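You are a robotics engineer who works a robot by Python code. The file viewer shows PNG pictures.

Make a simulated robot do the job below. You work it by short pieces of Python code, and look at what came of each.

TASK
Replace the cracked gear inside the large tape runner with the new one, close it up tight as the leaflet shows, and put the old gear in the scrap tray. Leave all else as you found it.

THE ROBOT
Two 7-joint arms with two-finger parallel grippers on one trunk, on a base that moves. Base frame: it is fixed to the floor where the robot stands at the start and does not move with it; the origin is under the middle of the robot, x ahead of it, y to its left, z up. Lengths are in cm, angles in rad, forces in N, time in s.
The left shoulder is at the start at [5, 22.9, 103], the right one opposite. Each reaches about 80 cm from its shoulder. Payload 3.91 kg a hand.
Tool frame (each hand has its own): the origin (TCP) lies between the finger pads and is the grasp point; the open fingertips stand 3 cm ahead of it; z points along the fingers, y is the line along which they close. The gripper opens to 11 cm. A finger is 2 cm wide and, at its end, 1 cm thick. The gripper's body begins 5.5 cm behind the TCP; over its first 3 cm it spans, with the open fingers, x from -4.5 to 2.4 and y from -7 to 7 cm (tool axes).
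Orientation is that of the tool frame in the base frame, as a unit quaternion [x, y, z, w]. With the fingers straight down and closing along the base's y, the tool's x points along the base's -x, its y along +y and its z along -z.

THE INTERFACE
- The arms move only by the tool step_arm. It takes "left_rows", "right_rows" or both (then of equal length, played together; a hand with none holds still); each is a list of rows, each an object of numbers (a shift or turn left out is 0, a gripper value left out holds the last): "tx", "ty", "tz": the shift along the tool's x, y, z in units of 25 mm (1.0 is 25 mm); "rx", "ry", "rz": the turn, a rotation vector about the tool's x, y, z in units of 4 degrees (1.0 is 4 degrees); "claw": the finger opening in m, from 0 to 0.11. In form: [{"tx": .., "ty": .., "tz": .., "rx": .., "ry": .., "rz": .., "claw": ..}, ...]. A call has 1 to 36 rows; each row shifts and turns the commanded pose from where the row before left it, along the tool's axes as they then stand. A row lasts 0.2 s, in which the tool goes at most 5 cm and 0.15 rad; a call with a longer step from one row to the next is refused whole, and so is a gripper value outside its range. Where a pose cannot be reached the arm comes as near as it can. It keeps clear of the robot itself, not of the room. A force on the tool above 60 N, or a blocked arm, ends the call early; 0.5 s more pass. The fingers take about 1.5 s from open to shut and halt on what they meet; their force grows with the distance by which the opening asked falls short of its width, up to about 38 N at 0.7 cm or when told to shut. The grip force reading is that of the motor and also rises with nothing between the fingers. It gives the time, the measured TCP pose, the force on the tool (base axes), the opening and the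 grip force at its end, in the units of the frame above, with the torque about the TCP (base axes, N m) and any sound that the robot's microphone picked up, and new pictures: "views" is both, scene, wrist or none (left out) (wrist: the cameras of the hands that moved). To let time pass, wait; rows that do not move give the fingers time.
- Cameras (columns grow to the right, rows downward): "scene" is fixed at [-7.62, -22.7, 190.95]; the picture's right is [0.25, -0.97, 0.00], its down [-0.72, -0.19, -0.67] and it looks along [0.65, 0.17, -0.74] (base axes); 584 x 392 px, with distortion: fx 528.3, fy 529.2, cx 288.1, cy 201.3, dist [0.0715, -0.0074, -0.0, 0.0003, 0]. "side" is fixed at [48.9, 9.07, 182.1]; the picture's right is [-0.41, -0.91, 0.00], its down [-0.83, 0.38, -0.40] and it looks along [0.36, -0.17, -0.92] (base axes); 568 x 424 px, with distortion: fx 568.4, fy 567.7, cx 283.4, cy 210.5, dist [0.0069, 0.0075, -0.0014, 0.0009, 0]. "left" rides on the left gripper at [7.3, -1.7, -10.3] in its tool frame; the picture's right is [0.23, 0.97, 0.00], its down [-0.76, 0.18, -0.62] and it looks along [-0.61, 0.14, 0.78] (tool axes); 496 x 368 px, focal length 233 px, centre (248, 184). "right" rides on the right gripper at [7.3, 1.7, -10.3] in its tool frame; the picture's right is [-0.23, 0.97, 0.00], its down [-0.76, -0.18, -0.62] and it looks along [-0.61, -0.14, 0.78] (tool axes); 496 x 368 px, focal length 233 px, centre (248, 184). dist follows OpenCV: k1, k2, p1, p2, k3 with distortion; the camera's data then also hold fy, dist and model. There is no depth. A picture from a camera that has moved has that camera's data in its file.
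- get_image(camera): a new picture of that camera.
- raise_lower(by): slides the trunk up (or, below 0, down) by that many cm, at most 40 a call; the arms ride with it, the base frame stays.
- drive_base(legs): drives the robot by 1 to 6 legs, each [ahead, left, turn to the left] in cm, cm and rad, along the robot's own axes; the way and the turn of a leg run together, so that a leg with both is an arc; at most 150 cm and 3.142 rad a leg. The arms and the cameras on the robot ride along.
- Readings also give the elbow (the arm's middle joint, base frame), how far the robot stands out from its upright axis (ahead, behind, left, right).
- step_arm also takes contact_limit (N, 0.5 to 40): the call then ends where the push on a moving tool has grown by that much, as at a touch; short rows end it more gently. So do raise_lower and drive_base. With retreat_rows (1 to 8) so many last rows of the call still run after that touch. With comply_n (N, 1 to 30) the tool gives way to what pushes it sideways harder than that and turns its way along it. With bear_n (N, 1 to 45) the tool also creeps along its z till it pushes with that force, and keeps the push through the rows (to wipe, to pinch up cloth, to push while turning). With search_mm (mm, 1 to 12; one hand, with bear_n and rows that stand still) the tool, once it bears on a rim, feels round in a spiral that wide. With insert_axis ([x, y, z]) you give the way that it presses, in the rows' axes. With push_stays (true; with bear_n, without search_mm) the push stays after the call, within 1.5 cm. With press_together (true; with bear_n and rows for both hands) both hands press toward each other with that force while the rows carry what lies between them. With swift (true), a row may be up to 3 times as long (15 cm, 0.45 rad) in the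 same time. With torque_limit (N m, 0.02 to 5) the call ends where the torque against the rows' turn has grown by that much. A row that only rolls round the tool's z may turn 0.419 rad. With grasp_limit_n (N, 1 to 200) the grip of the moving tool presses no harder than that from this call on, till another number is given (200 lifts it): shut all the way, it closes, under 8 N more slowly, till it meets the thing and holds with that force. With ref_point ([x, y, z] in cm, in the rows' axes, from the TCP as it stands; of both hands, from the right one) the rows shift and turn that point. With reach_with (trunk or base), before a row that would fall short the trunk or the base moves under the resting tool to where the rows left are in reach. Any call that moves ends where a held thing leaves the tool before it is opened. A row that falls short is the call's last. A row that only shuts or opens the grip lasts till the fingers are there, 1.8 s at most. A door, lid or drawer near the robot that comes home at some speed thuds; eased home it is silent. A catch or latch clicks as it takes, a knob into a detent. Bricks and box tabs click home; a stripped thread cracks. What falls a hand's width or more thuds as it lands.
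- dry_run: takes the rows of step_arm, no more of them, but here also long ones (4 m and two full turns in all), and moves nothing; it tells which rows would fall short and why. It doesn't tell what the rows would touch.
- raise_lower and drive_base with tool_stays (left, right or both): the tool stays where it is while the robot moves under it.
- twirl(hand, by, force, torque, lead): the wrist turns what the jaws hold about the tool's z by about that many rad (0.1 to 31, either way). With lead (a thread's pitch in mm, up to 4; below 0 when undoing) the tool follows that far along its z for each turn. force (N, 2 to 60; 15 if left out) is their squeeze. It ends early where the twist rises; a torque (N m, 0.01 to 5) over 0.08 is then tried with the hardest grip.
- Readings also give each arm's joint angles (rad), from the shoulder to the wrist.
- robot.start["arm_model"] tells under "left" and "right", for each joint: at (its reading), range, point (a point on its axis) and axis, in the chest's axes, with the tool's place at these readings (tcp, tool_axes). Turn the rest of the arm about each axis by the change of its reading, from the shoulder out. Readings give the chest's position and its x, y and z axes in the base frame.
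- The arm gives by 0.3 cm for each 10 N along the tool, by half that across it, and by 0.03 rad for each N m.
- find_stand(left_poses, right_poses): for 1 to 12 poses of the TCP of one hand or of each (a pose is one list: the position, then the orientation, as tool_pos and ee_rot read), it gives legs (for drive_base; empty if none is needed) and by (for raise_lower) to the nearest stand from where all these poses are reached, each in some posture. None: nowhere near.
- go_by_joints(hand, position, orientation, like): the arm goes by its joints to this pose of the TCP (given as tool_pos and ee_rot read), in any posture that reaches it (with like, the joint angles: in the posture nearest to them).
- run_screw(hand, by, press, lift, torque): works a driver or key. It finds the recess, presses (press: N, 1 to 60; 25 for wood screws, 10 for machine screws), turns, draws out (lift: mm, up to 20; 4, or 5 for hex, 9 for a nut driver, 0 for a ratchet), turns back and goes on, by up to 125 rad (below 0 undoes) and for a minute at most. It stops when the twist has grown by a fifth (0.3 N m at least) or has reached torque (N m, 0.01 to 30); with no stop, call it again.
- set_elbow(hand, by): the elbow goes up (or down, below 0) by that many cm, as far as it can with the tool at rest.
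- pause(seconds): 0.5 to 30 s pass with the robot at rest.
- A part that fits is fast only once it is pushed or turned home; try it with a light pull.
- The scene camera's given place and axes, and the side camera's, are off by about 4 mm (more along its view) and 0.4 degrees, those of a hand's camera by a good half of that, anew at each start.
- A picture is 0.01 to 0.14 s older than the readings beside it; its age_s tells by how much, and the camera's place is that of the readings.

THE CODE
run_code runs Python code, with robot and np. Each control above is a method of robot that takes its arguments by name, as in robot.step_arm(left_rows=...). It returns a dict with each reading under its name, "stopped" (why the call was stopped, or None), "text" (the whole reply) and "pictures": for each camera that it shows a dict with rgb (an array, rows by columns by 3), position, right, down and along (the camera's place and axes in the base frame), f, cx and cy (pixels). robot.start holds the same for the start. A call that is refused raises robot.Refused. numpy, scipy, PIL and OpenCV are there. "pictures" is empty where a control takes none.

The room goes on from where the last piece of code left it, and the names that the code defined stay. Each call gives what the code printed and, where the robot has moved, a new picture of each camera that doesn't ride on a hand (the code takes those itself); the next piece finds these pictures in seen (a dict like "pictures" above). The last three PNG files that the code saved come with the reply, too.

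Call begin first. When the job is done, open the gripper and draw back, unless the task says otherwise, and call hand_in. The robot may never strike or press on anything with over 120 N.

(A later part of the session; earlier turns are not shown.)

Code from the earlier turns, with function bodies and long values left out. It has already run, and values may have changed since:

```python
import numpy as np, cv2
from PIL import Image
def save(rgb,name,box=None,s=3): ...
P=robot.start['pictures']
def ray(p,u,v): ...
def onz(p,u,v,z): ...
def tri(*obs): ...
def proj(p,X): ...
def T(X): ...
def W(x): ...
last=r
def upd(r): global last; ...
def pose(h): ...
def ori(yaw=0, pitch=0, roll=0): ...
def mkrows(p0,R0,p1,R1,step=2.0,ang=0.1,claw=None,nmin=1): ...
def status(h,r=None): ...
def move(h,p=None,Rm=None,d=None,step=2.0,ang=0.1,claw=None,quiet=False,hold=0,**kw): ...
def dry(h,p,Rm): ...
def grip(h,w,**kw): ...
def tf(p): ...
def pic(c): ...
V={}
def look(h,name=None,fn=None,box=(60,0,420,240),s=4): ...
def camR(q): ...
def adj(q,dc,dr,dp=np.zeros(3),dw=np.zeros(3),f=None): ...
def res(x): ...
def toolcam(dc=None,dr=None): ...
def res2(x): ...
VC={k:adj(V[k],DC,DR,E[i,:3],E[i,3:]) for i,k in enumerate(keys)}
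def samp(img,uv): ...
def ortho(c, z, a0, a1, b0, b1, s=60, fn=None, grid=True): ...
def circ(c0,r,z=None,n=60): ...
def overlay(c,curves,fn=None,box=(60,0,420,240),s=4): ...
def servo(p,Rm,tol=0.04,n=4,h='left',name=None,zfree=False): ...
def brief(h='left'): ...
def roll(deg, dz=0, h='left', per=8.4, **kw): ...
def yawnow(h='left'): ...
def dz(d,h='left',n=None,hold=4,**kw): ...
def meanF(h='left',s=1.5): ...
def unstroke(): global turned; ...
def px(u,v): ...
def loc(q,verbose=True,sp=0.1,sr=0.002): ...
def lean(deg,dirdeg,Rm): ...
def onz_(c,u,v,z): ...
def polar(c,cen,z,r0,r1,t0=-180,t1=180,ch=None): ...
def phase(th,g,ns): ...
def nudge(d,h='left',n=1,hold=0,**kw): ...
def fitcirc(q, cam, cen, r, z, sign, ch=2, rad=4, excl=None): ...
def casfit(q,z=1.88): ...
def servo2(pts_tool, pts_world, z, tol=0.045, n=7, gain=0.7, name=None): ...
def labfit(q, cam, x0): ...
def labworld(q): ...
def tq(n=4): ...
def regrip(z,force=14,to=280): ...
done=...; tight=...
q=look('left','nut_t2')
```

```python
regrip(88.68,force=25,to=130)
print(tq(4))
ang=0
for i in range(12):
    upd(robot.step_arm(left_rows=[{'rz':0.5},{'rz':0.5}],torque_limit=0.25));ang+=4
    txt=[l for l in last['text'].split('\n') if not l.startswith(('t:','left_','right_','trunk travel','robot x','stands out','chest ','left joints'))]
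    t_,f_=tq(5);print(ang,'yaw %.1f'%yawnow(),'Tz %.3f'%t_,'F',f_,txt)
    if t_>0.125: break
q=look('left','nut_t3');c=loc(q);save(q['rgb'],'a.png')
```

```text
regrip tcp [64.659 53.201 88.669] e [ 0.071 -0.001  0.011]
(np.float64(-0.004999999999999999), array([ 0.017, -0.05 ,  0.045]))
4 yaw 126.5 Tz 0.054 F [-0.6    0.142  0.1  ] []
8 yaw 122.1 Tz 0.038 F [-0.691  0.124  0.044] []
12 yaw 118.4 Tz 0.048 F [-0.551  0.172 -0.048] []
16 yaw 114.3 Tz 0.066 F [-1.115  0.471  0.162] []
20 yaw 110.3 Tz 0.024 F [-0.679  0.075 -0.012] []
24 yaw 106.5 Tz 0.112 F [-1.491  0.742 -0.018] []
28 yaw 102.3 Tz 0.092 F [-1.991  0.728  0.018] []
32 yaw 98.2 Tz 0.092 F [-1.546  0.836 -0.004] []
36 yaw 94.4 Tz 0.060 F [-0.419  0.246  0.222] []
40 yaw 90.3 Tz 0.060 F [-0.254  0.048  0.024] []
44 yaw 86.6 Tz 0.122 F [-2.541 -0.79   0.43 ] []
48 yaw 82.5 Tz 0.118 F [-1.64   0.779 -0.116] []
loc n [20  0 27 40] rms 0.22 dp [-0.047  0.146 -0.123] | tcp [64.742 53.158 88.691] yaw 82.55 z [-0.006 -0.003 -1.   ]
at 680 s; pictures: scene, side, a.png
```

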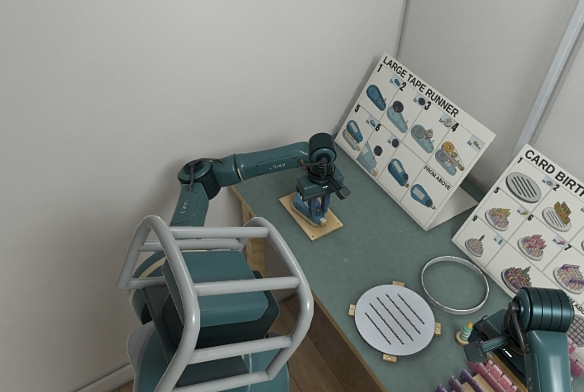

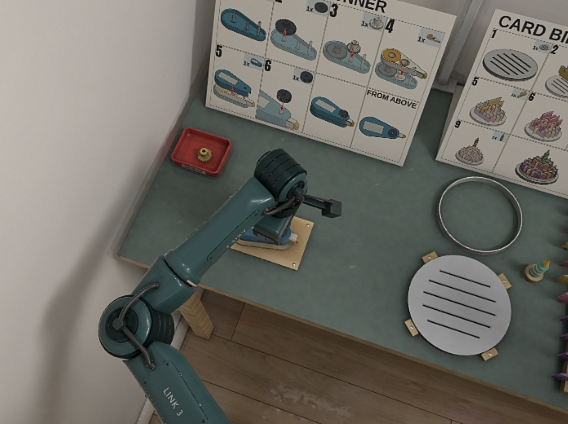

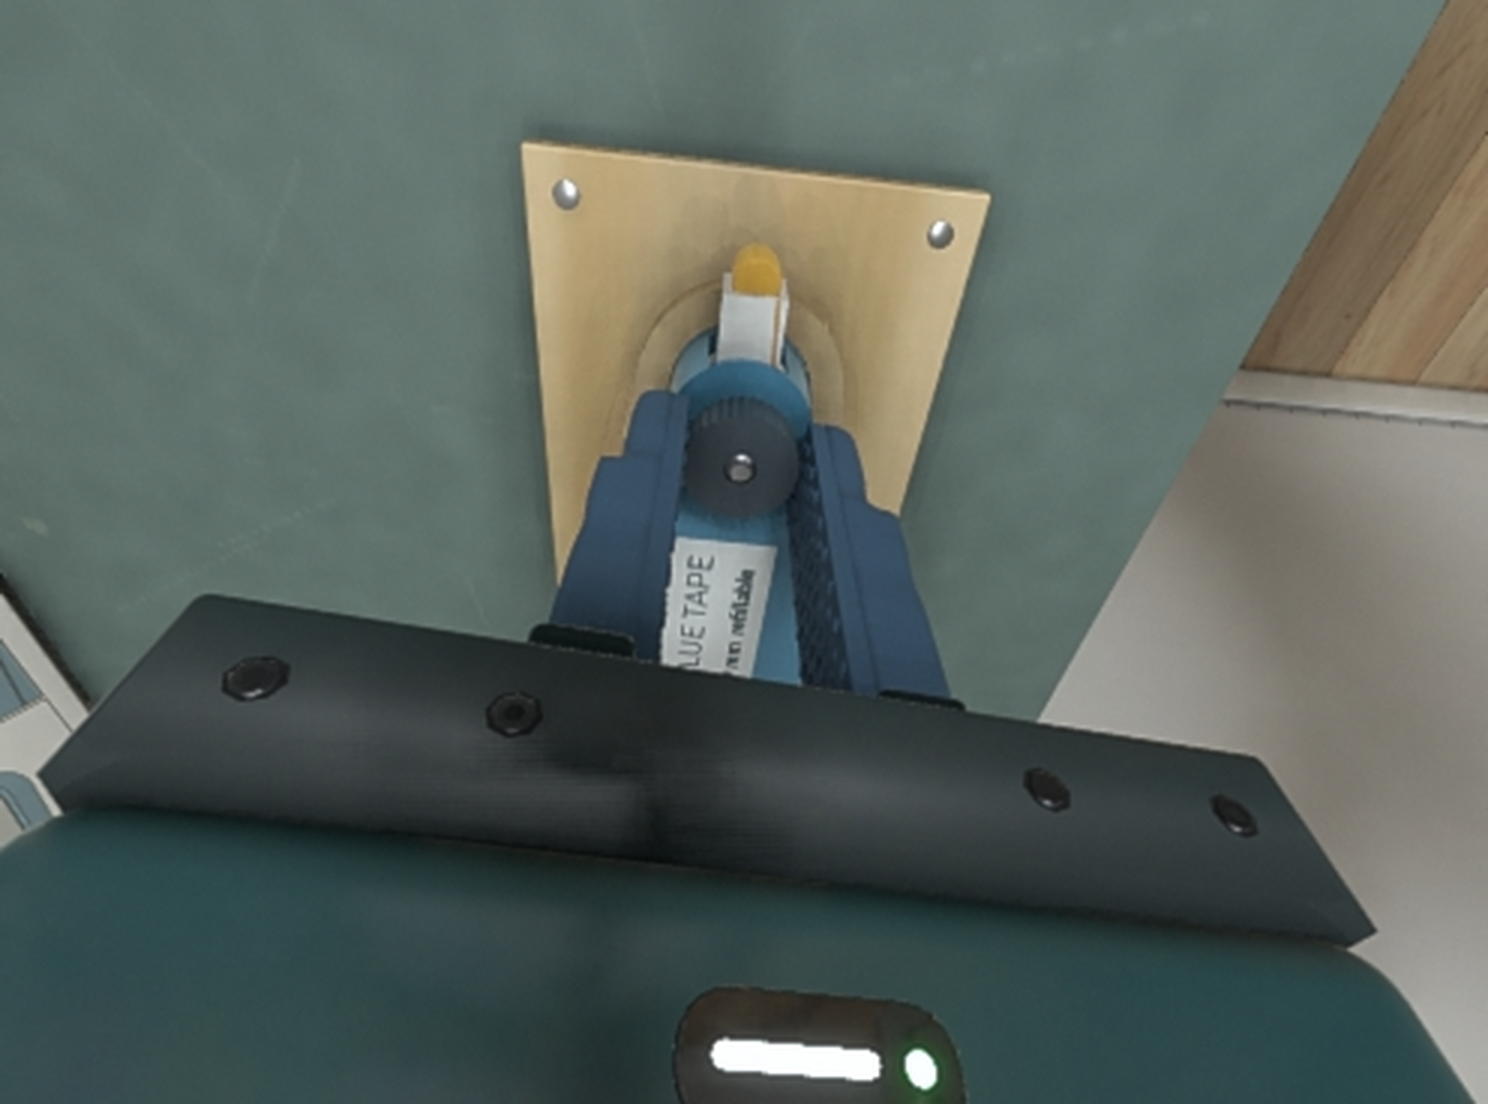

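```python
for i in range(5):
    upd(robot.step_arm(left_rows=[{'rz':0.5},{'rz':0.5}],torque_limit=0.25));ang+=4
    txt=[l for l in last['text'].split('\n') if not l.startswith(('t:','left_','right_','trunk travel','robot x','stands out','chest ','left joints'))]
    t_,f_=tq(6);print(ang,'yaw %.1f'%yawnow(),'Tz %.3f'%t_,'F',f_,txt)
    if t_>0.145: break
grip('left',0.04)
nudge([0,0,3],n=6);status('left')
move('left',[64.74,53.2,93],ori(90,0),claw=0.11,quiet=True)
q=look('left','fin_a');c=loc(q);VC['fin_a']=c
move('left',[65,57,91],ori(90,0),quiet=True)
q=look('left','fin_l');print('label now',labworld(q));print('label at start',labworld(V['y90']))
move('left',[64,52,92],ori(0,0),ang=0.14,quiet=True)
move('left',[61,51,90],ori(0,30))
q=look('left','fin_b');c=loc(q);VC['fin_b']=c
save(q['rgb'],'a.png',(140,30,420,210),5)
save(V['fin_a']['rgb'],'b.png',(60,0,420,240),4)
```

```text
52 yaw 78.4 Tz 0.107 F [-2.059  0.616 -0.142] []
56 yaw 74.6 Tz 0.120 F [-2.277  0.504 -0.118] []
60 yaw 70.3 Tz 0.095 F [-1.304  0.331 -0.   ] []
64 yaw 66.3 Tz 0.085 F [-1.917 -1.064  0.077] []
68 yaw 62.2 Tz 0.055 F [-1.168 -0.167 -0.038] []
left t 699.2 p [64.85 53.09 88.74] yaw 62.1 zax [-0.001 -0.002 -1.   ] F [ 0.1 -0.3 -0.3] Tq [ 0.    0.01 -0.01] w 3.94 g 0.2 elb [ 39.  65. 101.] stop: None
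   >> left joints allow a turn about the tool's z of: [1.396, -4.538]
left t 701.0 p [64.69 52.91 91.79] yaw 62.1 zax [-0.002 -0.003 -1.   ] F [0.6 0.4 0. ] Tq [-0.01 -0.01  0.  ] w 3.94 g 0.0 elb [ 39.  66. 102.] stop: None
   >> left joints allow a turn about the tool's z of: [1.396, -4.538]
loc n [40 19 40 40] rms 0.16 dp [ 0.066  0.106 -0.174] | tcp [64.794 53.469 92.841] yaw 90.00 z [ 0.002  0.002 -1.   ]
label now (array([64.948, 58.667, 85.597]), array([-0.001, -0.003,  1.   ]), np.float64(88.75051148340084))
label at start (array([64.739, 58.775, 85.578]), array([ 0.005, -0.001,  1.   ]), np.float64(89.98836590752616))
left t 709.0 p [61.06 50.84 90.08] yaw -0.1 zax [ 0.495 -0.003 -0.869] F [ 0.3 -0.4  0.1] Tq [-0.03 -0.04 -0.02] w 10.98 g 0.1 elb [ 29.  70. 102.] stop: None
   >> left joints allow a turn about the tool's z of: [0.524, -5.411]
loc n [40 25  4 40] rms 0.21 dp [-0.045  0.11  -0.031] | tcp [61.167 51.044 89.971] yaw -0.09 z [ 0.495 -0.005 -0.869]
at 709 s; pictures: scene, side, a.png, b.png
```

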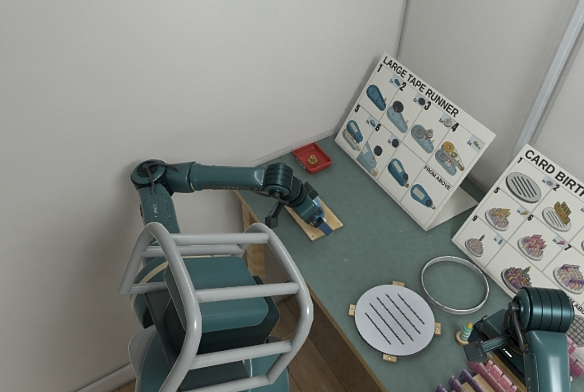

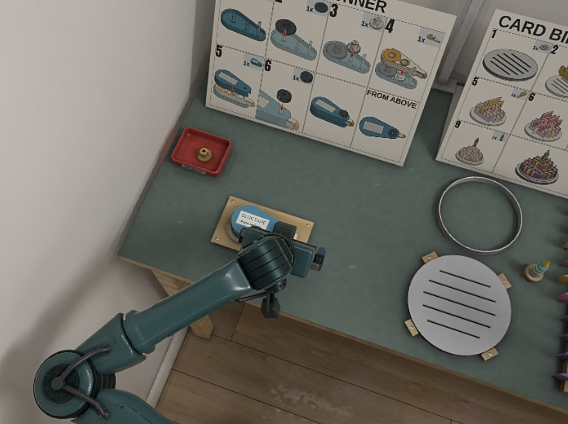

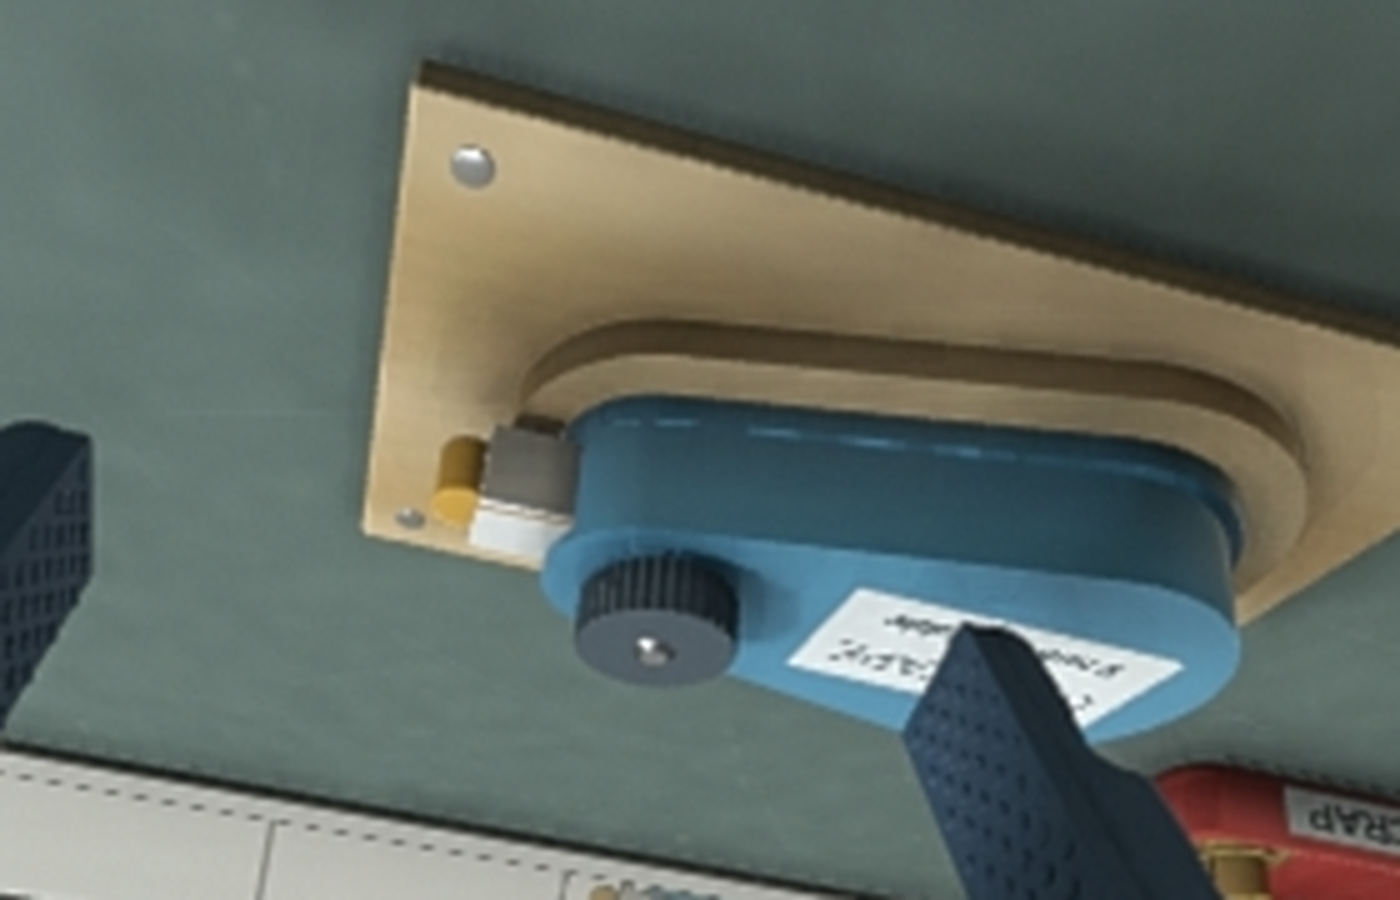

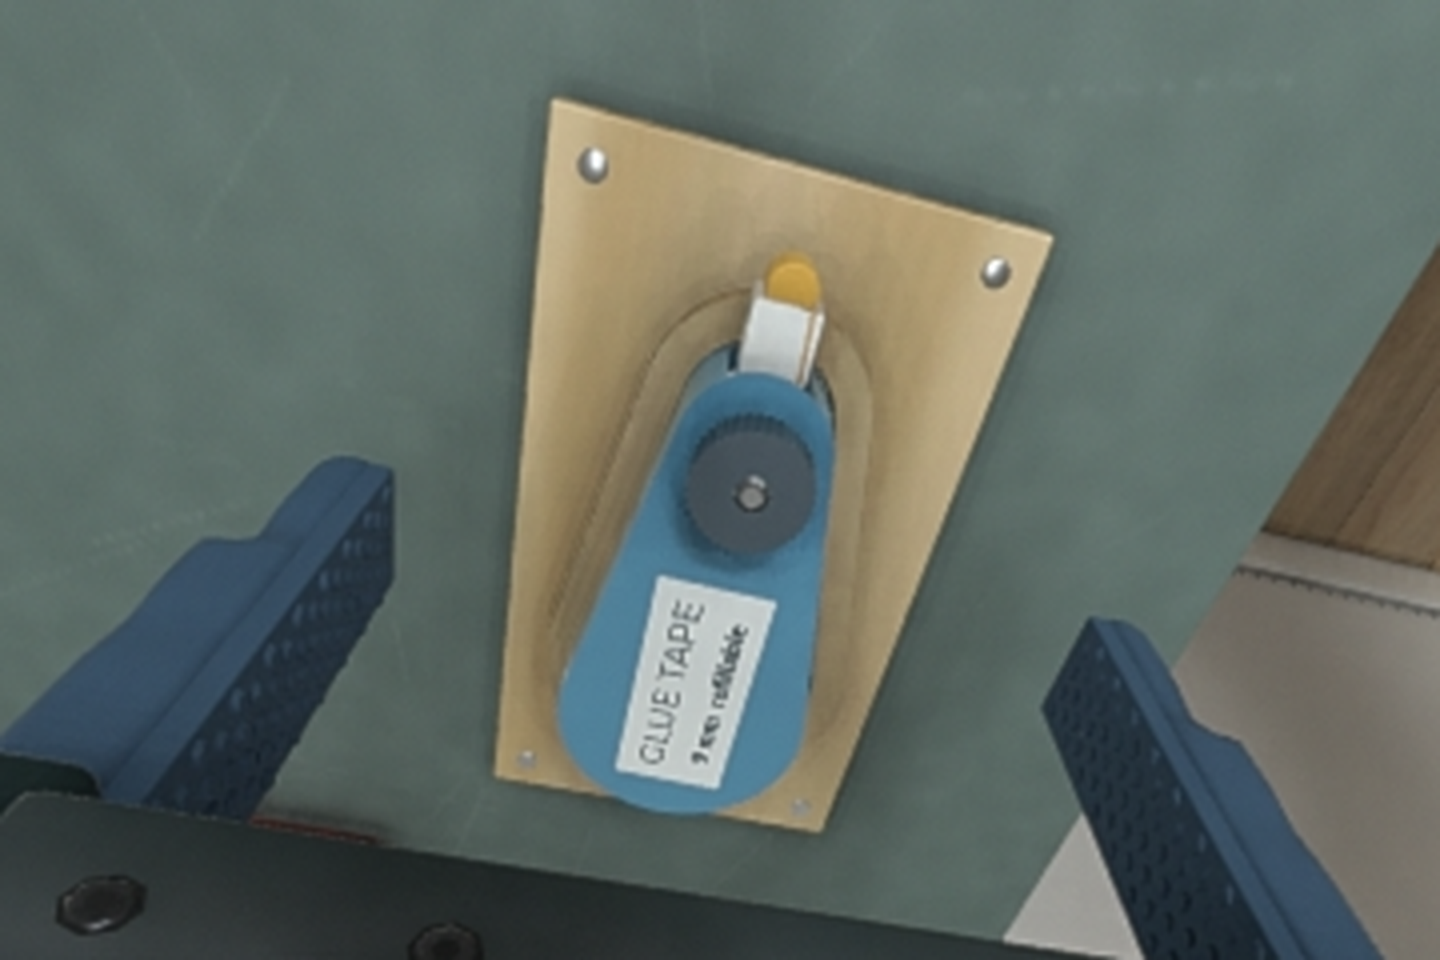

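```python
move('left',[64,52,93],ori(20,0),claw=0.036,quiet=True)
move('left',[64.73,53.2,91],ori(100,0),ang=0.14,quiet=True)
c=servo([64.73,53.18,90.3],ori(100,0),tol=0.07,n=2)
nudge([0,0,-1.62],n=6,contact_limit=3)
q=look('left');c=loc(q)
upd(robot.step_arm(left_rows=[{'claw':0.0}],grasp_limit_n=25));print(tq(3))
def extra(): return [l for l in last['text'].split('\n') if not l.startswith(('t:','left_','right_','trunk travel','robot x','stands out','chest ','left joints'))]
for lim in(0.10,0.14,0.18):
    y0=yawnow()
    upd(robot.step_arm(left_rows=[{'rz':0.1}]*12,torque_limit=lim))
    print(lim,'turned %.1f'%(y0-yawnow()),'Tz end',last['left_torque'][2],extra())
    st=last['stopped']
    upd(robot.step_arm(left_rows=[{'claw':0.03}]));upd(robot.step_arm(left_rows=[{'claw':0.0}],grasp_limit_n=25))
    if not st: break
```

```text
loc n [27  8 40 40] rms 0.16 dp [ 0.073 -0.062 -0.029] | tcp [64.737 53.177 90.783] yaw 100.09 z [ 0.001  0.002 -1.   ]
loc n [26  7 40 40] rms 0.16 dp [-0.031  0.116 -0.123] | tcp [64.731 53.243 90.251] yaw 100.07 z [ 0.001  0.003 -1.   ]
loc n [24  0 40 40] rms 0.18 dp [ 0.1   -0.034 -0.099] | tcp [64.706 53.347 88.617] yaw 100.07 z [ 0.001  0.003 -1.   ]
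(np.float64(-0.02666666666666667), array([ 0.062, -0.088,  0.17 ]))
0.1 turned 1.0 Tz end 0.0 ['stopped in row 4 (left hand): the torque grew by the amount asked; the commanded pose is now the measured one']
0.14 turned 0.4 Tz end 0.01 ['stopped in row 4 (left hand): the torque grew by the amount asked; the commanded pose is now the measured one']
0.18 turned 4.5 Tz end 0.17 []
at 731 s; pictures: scene, side
```

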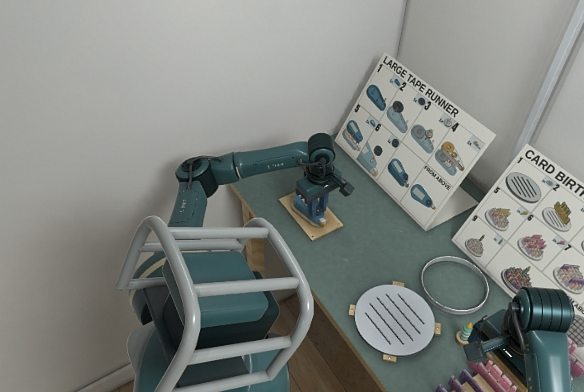

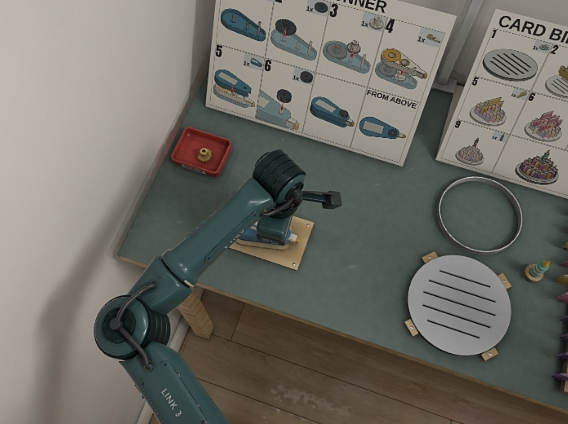

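```python
grip('left',0.04)
nudge([0,0,3.5],n=7)
move('left',[64.74,57,92],ori(180,0),ang=0.14,claw=0.11,quiet=True)
q=look('left','chk180');c=loc(q);VC['chk180']=c
move('left',[64.74,57,92],ori(90,0),ang=0.14,quiet=True)
q=look('left','chk90');print('label',labworld(q))
move('left',[64.74,57,92],ori(0,0),ang=0.14,quiet=True)
q=look('left','chk0');c=loc(q);VC['chk0']=c
Image.fromarray(np.vstack([ortho(VC['chk180'],83.87,65,69.5,50,64,90),ortho(VC['chk0'],83.87,60.5,65,50,64,90)])).save('a.png')
Image.fromarray(np.vstack([ortho(loc(V['y180']),83.87,65,69.5,50,64,90),ortho(loc(V['y0']),83.87,60.5,65,50,64,90)])).save('b.png')
```

```text
left t 731.2 p [64.54 53.3  88.7 ] yaw 94.0 zax [-0.004  0.001 -1.   ] F [0.5 0.3 0.6] Tq [-0.01  0.02  0.02] w 3.98 g 0.0 elb [ 38.  66. 101.] stop: None
   >> left joints allow a turn about the tool's z of: [1.92, -4.014]
loc n [32 26 40 28] rms 0.18 dp [ 0.007  0.052 -0.082] | tcp [64.989 57.027 91.986] yaw -179.86 z [ 0.001  0.003 -1.   ]
label (array([64.943, 58.666, 85.617]), array([-0.003,  0.   ,  1.   ]), np.float64(87.5961440346162))
loc n [40 40 27 30] rms 0.16 dp [-0.116  0.017 -0.111] | tcp [64.743 57.161 91.839] yaw 0.20 z [-0.001 -0.001 -1.   ]
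loc n [23 36 40 40] rms 0.18 dp [-0.064 -0.003 -0.065] | tcp [65.332 53.601 90.98 ] yaw 178.99 z [ 0.005  0.001 -1.   ]
loc n [40 34 27 40] rms 0.16 dp [ 0.019  0.063 -0.105] | tcp [65.23  53.79  90.732] yaw 0.48 z [-0.003  0.005 -1.   ]
at 742 s; pictures: scene, side, a.png, b.png
```

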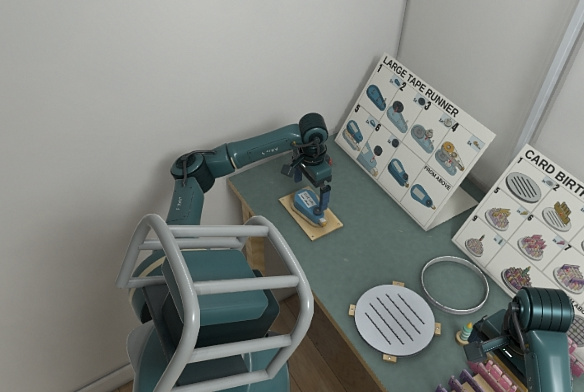

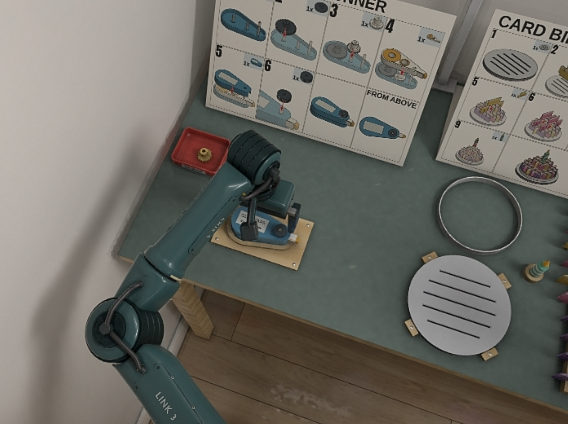

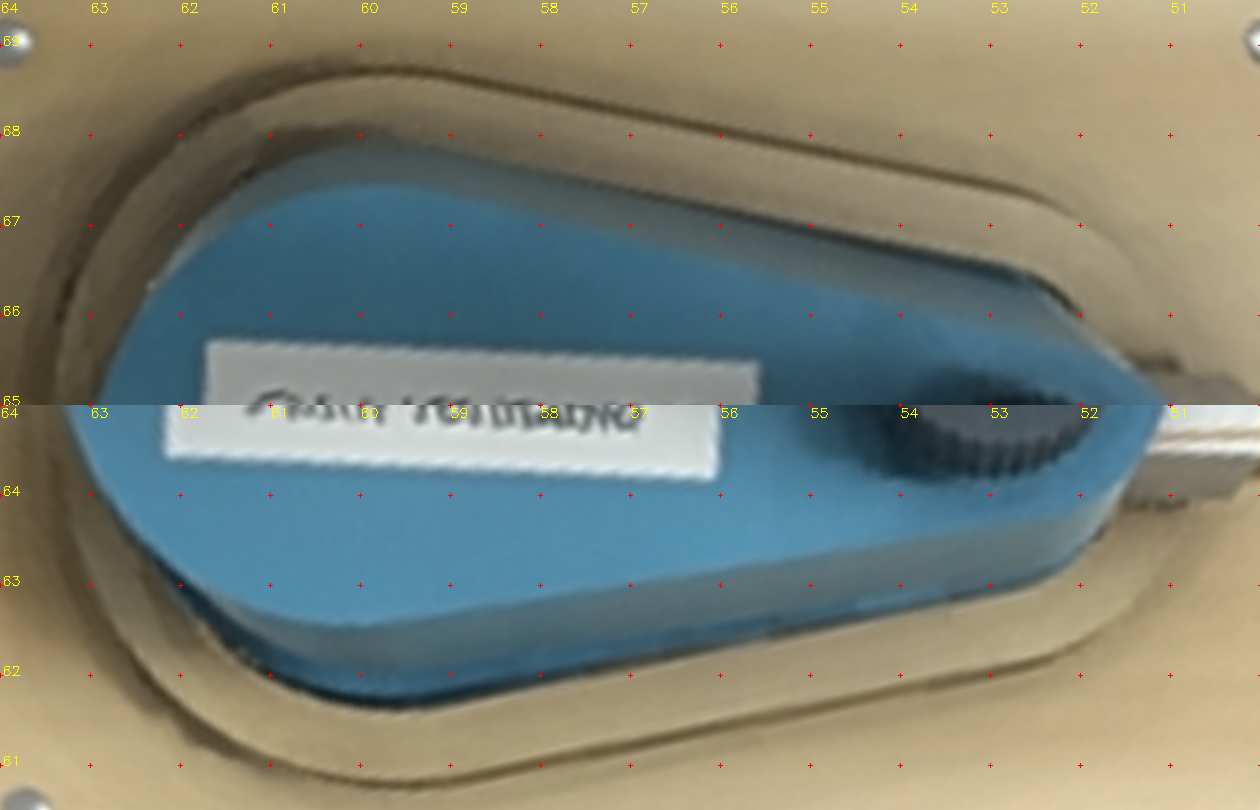

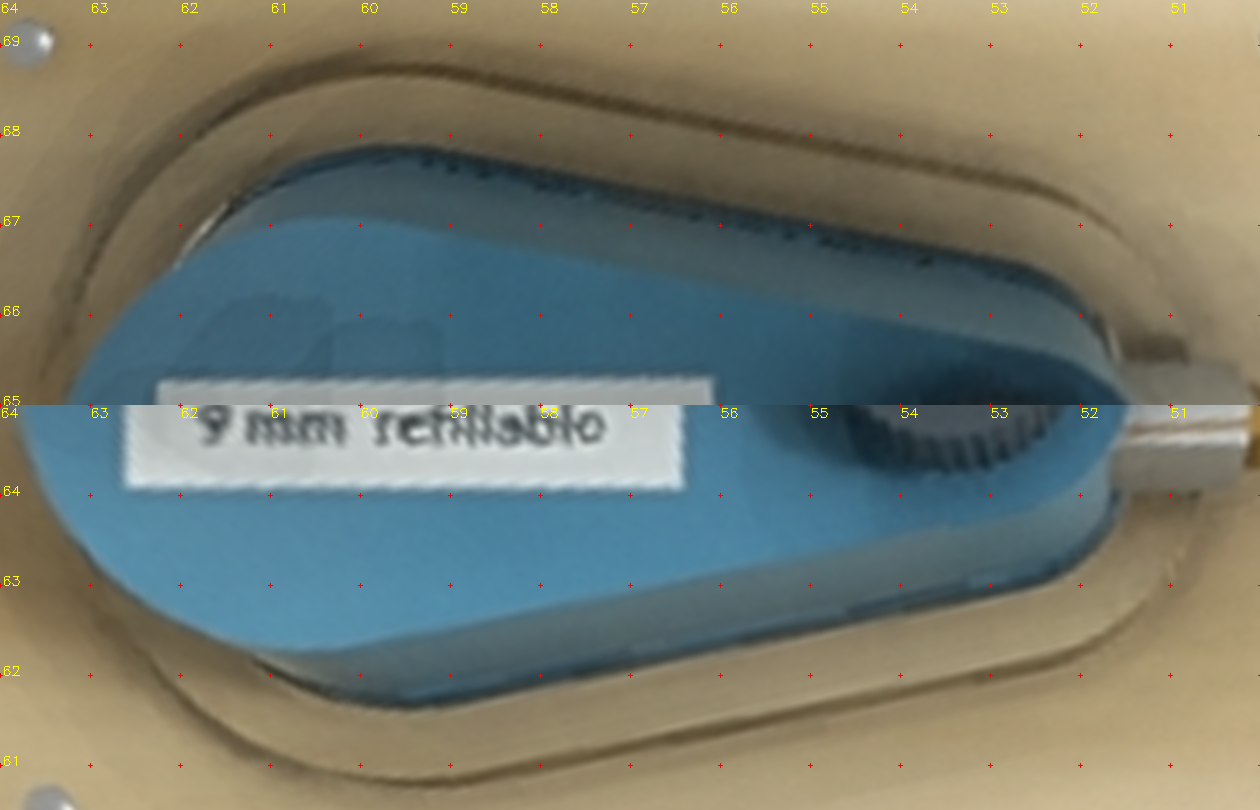

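```python
move('left',[64.85,59.4,91],ori(90,0),ang=0.14,claw=0.072,quiet=True)
c=servo([64.82,59.4,89.3],ori(90,0),tol=0.07,n=3)
nudge([0,0,-2.95],n=15,contact_limit=2.5);status('left')
q=look('left','sq0');c=loc(q);print('before',labworld(q))
grip('left',0.0,grasp_limit_n=15)
print(meanF());q=look('left','sq1','a.png');print('squeezed',labworld(q),last['left_width'])
```

```text
loc n [35 31 19  0] rms 0.16 dp [ 0.031 -0.065 -0.025] | tcp [64.909 59.294 90.966] yaw 89.92 z [-0.002 -0.    -1.   ]
loc n [27 29 18  0] rms 0.17 dp [ 0.048 -0.076 -0.057] | tcp [64.805 59.368 89.338] yaw 89.88 z [-0.001 -0.001 -1.   ]
left t 750.8 p [64.7  59.34 86.55] yaw 90.0 zax [-0.001 -0.002 -1.   ] F [-0.6 -0.6 -0.1] Tq [-0.01 -0.02  0.05] w 7.19 g 0.1 elb [ 36.  67. 101.] stop: None
   >> left joints allow a turn about the tool's z of: [1.745, -4.189]
loc n [24 19 15  0] rms 0.20 dp [ 0.006 -0.012  0.03 ] | tcp [64.856 59.439 86.457] yaw 89.84 z [-0.001 -0.001 -1.   ]
before (array([64.936, 58.7  , 85.58 ]), array([-0.006, -0.002,  1.   ]), np.float64(87.36823507930927))
left t 754.3 p [64.83 59.55 86.59] yaw 90.1 zax [ 0.    -0.004 -1.   ] F [ 0.   0.8 -0.3] Tq [0.04 0.05 0.06] w 5.95 g 14.3 elb [ 36.  67. 101.] stop: None
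   >> left joints allow a turn about the tool's z of: [1.745, -4.189]
[-0.307  0.218  0.38 ]
squeezed (array([64.769, 58.685, 85.605]), array([-0.013, -0.003,  1.   ]), np.float64(88.8298184730117)) 5.93
at 756 s; pictures: scene, side, a.png
```

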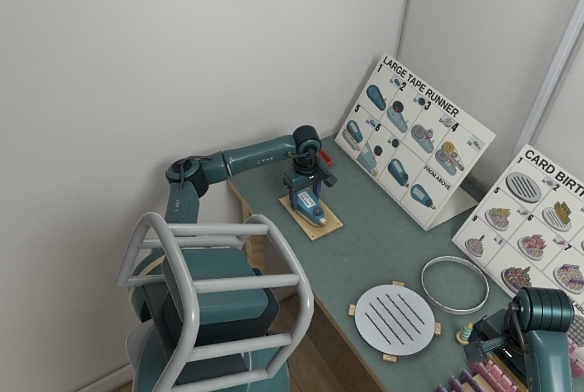

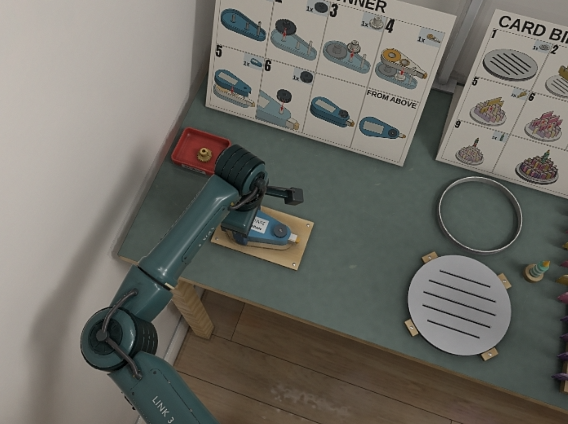

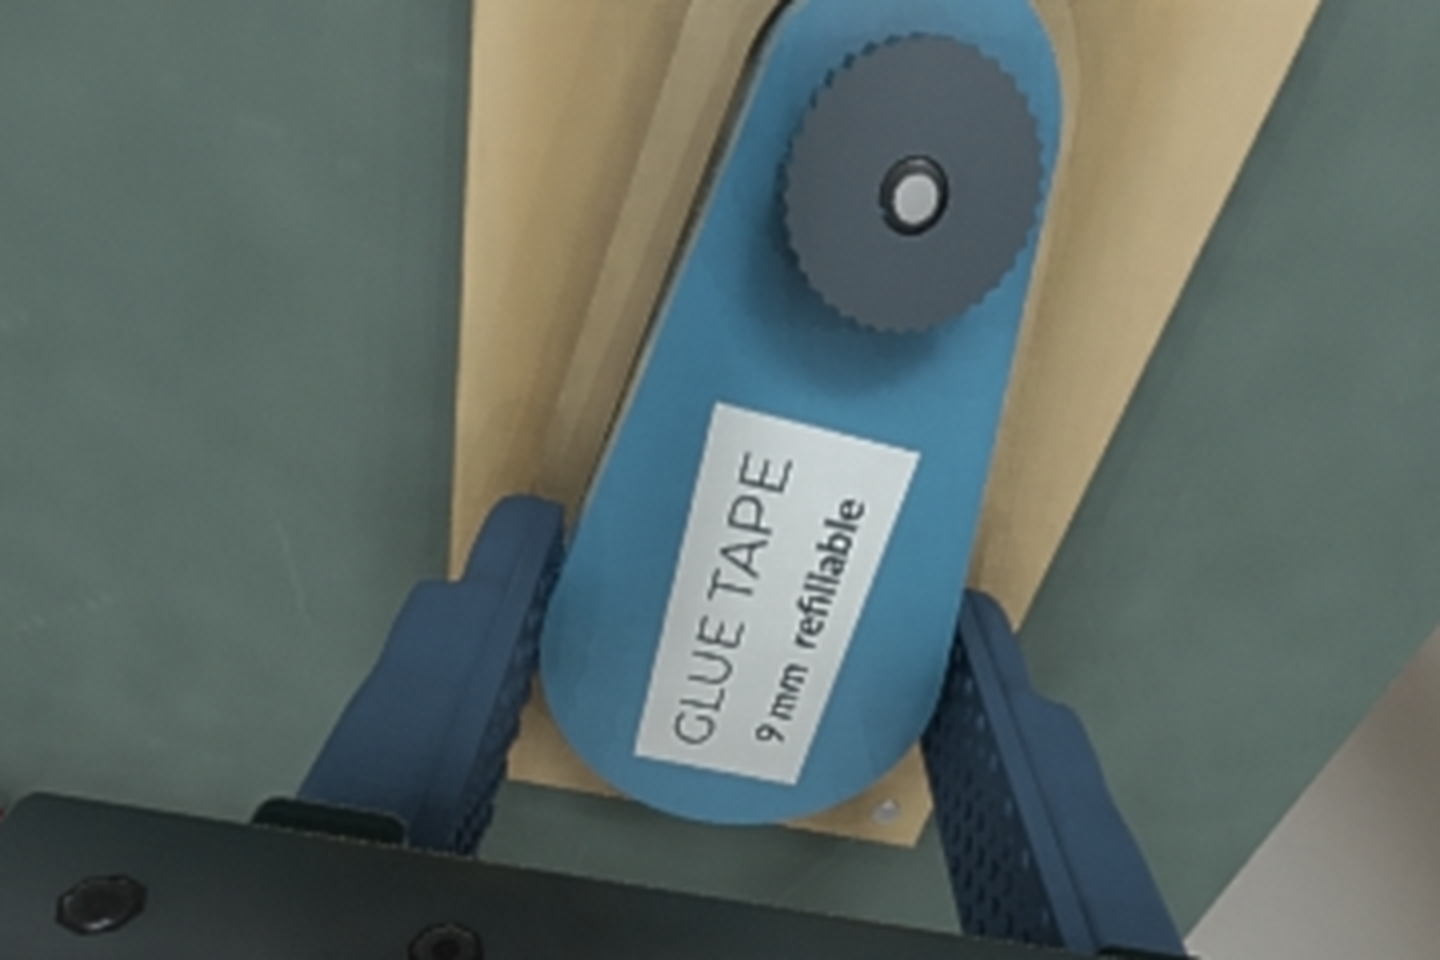

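```python
upd(robot.step_arm(left_rows=[{'claw':0.0}]+[{'tx':0}]*5,grasp_limit_n=24));brief()
q=look('left');print('squeezed',labworld(q),last['left_width'])
grip('left',0.072)
q=look('left');print('released',labworld(q))
nudge([0,0,5.5],n=8)
move('left',[64.74,57,92],ori(180,0),ang=0.14,claw=0.11,quiet=True)
q=look('left','chk180');c=loc(q);VC['chk180']=c
move('left',[64.74,57,92],ori(90,0),ang=0.14,quiet=True)
q=look('left','chk90');print('label',labworld(q))
move('left',[64.74,57,92],ori(0,0),ang=0.14,quiet=True)
q=look('left','chk0');c=loc(q);VC['chk0']=c
Image.fromarray(np.vstack([ortho(VC['chk180'],83.87,65,69.5,50,64,90),ortho(VC['chk0'],83.87,60.5,65,50,64,90)])).save('a.png')
move('left',[61,51,90],ori(0,30))
q=look('left','fin_b2');save(q['rgb'],'b.png',(140,30,420,210),5)
move('left',[64,48,95],ori(0,0))
```

```text
p [64.81 59.53 86.59] yaw 90.2 F [-0.1  0.4  1.9] Tq [-0.06  0.07  0.03] w 5.9 g 22.0  
squeezed (array([64.742, 58.666, 85.611]), array([-0.011, -0.005,  1.   ]), np.float64(89.04495296832472)) 5.9
left t 758.7 p [64.84 59.32 86.37] yaw 89.9 zax [ 0.  0. -1.] F [ 1.5  0.  -0.2] Tq [-0.04 -0.02 -0.02] w 7.21 g 0.0 elb [ 36.  67. 101.] stop: None
   >> left joints allow a turn about the tool's z of: [1.745, -4.189]
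released (array([64.748, 58.693, 85.576]), array([-0.002, -0.003,  1.   ]), np.float64(89.23566249108433))
loc n [31 28 40 28] rms 0.20 dp [ 0.033 -0.027 -0.126] | tcp [64.961 57.163 91.774] yaw -179.94 z [-0.     0.002 -1.   ]
label (array([64.744, 58.69 , 85.585]), array([-0.003,  0.001,  1.   ]), np.float64(89.33747015219672))
loc n [40 31 30 30] rms 0.16 dp [ 0.01   0.187 -0.106] | tcp [64.715 57.05  91.972] yaw -0.06 z [-0.002  0.002 -1.   ]
left t 772.6 p [61.03 50.84 89.96] yaw 0.2 zax [ 0.502  0.001 -0.865] F [-0.8  0.2 -0.1] Tq [ 0.03 -0.03 -0.02] w 10.99 g 0.1 elb [ 28.  70. 102.] stop: None
   >> left joints allow a turn about the tool's z of: [0.524, -5.411]
left t 775.5 p [64.02 48.04 94.86] yaw -0.1 zax [ 0.001  0.003 -1.   ] F [0.  0.3 0. ] Tq [0.01 0.01 0.01] w 10.99 g 0.0 elb [ 40.  64. 103.] stop: None
   >> left joints allow a turn about the tool's z of: [0.524, -5.411]
at 776 s; pictures: scene, side, a.png, b.png
```

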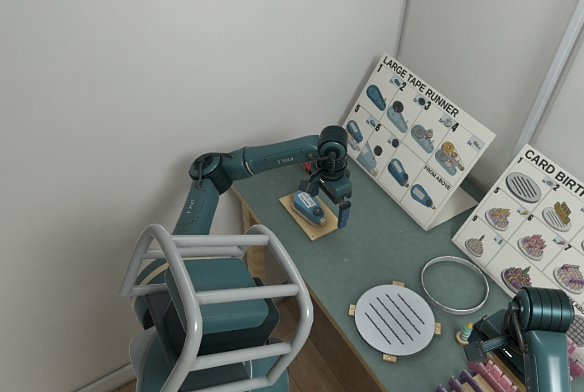

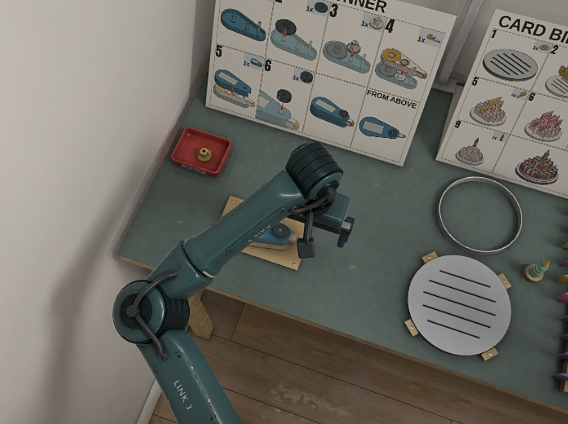

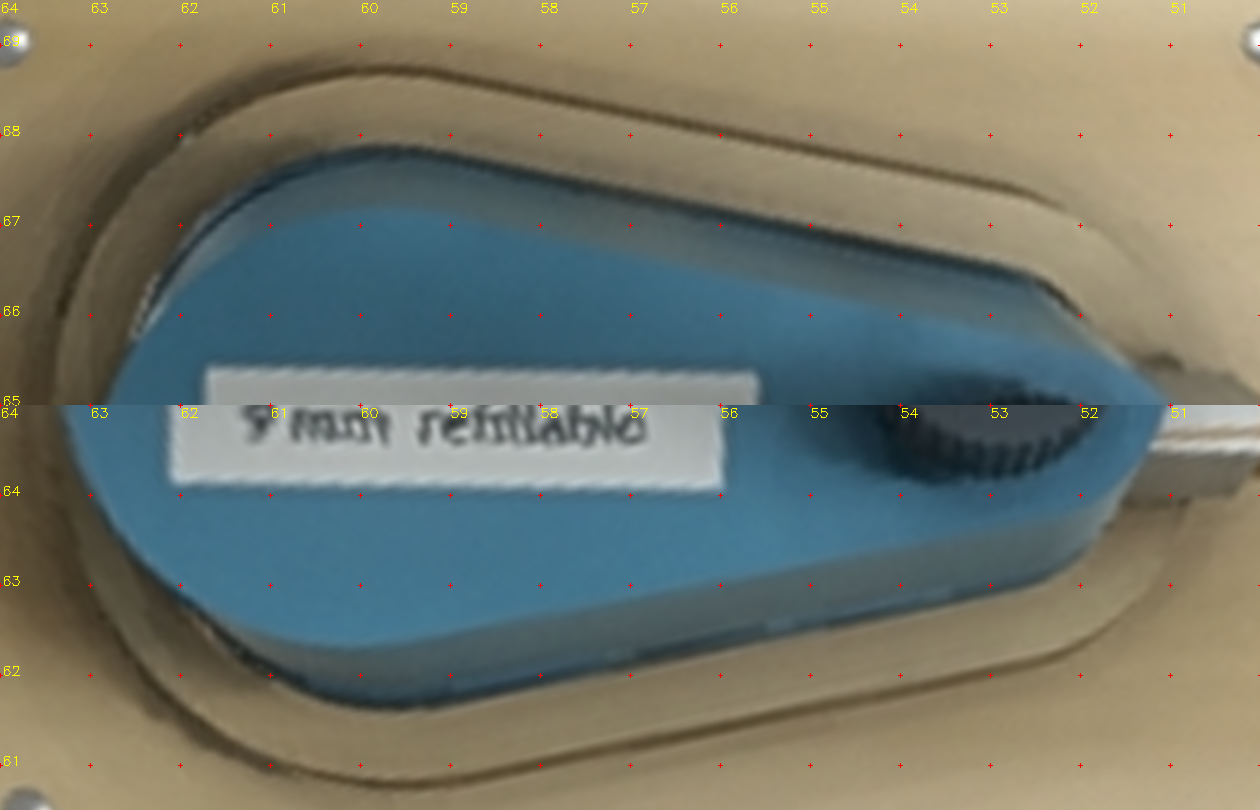

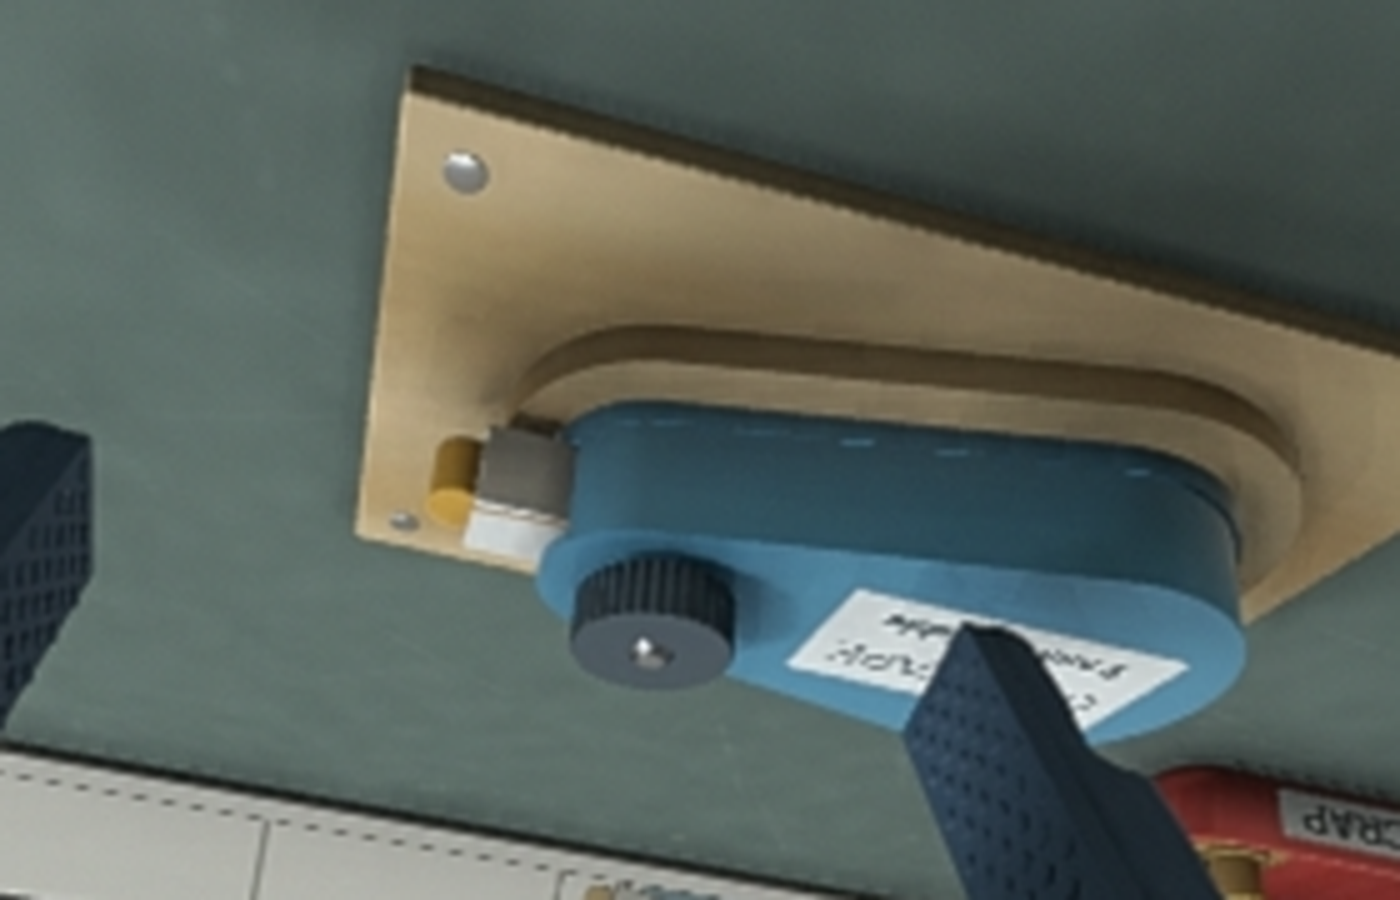

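```python
move('left',[60,40,104],ori(0,0),step=2)
move('left',[52,30,105],ori(0,0),step=2)
upd(robot.drive_base(legs=[[-12,-3,0]]));status('left');status('right')
upd(robot.pause(seconds=2))
s1=robot.get_image(camera='side')['pictures']['side']['rgb'];s0=P['side']['rgb']
Image.fromarray(np.hstack([s0,s1]).astype(np.uint8)).resize((1704,636),Image.LANCZOS).save('a.png')
save(s1,'b.png',(160,110,360,290),5)
```

```text
left t 777.8 p [ 59.9   40.01 104.04] yaw -0.1 zax [-0.002 -0.005 -1.   ] F [ 0.4 -0.1  0.2] Tq [-0.01 -0.01  0.  ] w 10.99 g 0.1 elb [ 41.  61. 113.] stop: None
   >> left joints allow a turn about the tool's z of: [0.698, -5.585]
left t 779.6 p [ 51.96  29.88 105.03] yaw -0.1 zax [ 0.002  0.001 -1.   ] F [ 0.5  0.2 -0.2] Tq [0.01 0.01 0.  ] w 10.99 g 0.1 elb [ 42.  58. 118.] stop: None
   >> left joints allow a turn about the tool's z of: [1.222, -5.411]
left t 781.2 p [ 39.87  27.14 105.1 ] yaw -0.2 zax [-0.001 -0.003 -1.   ] F [ 0.6  0.1 -0.2] Tq [0.02 0.02 0.01] w 10.99 g 0.0 elb [ 30.  55. 118.] stop: None
right t 781.2 p [ 48.65  -8.98 105.69] yaw -0.3 zax [ 0.001 -0.002 -1.   ] F [0.1 0.5 0.3] Tq [-0.   -0.03  0.02] w 11.0 g 0.1 elb [ 31. -29. 112.] stop: None
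at 783 s; pictures: scene, side, a.png, b.png
```

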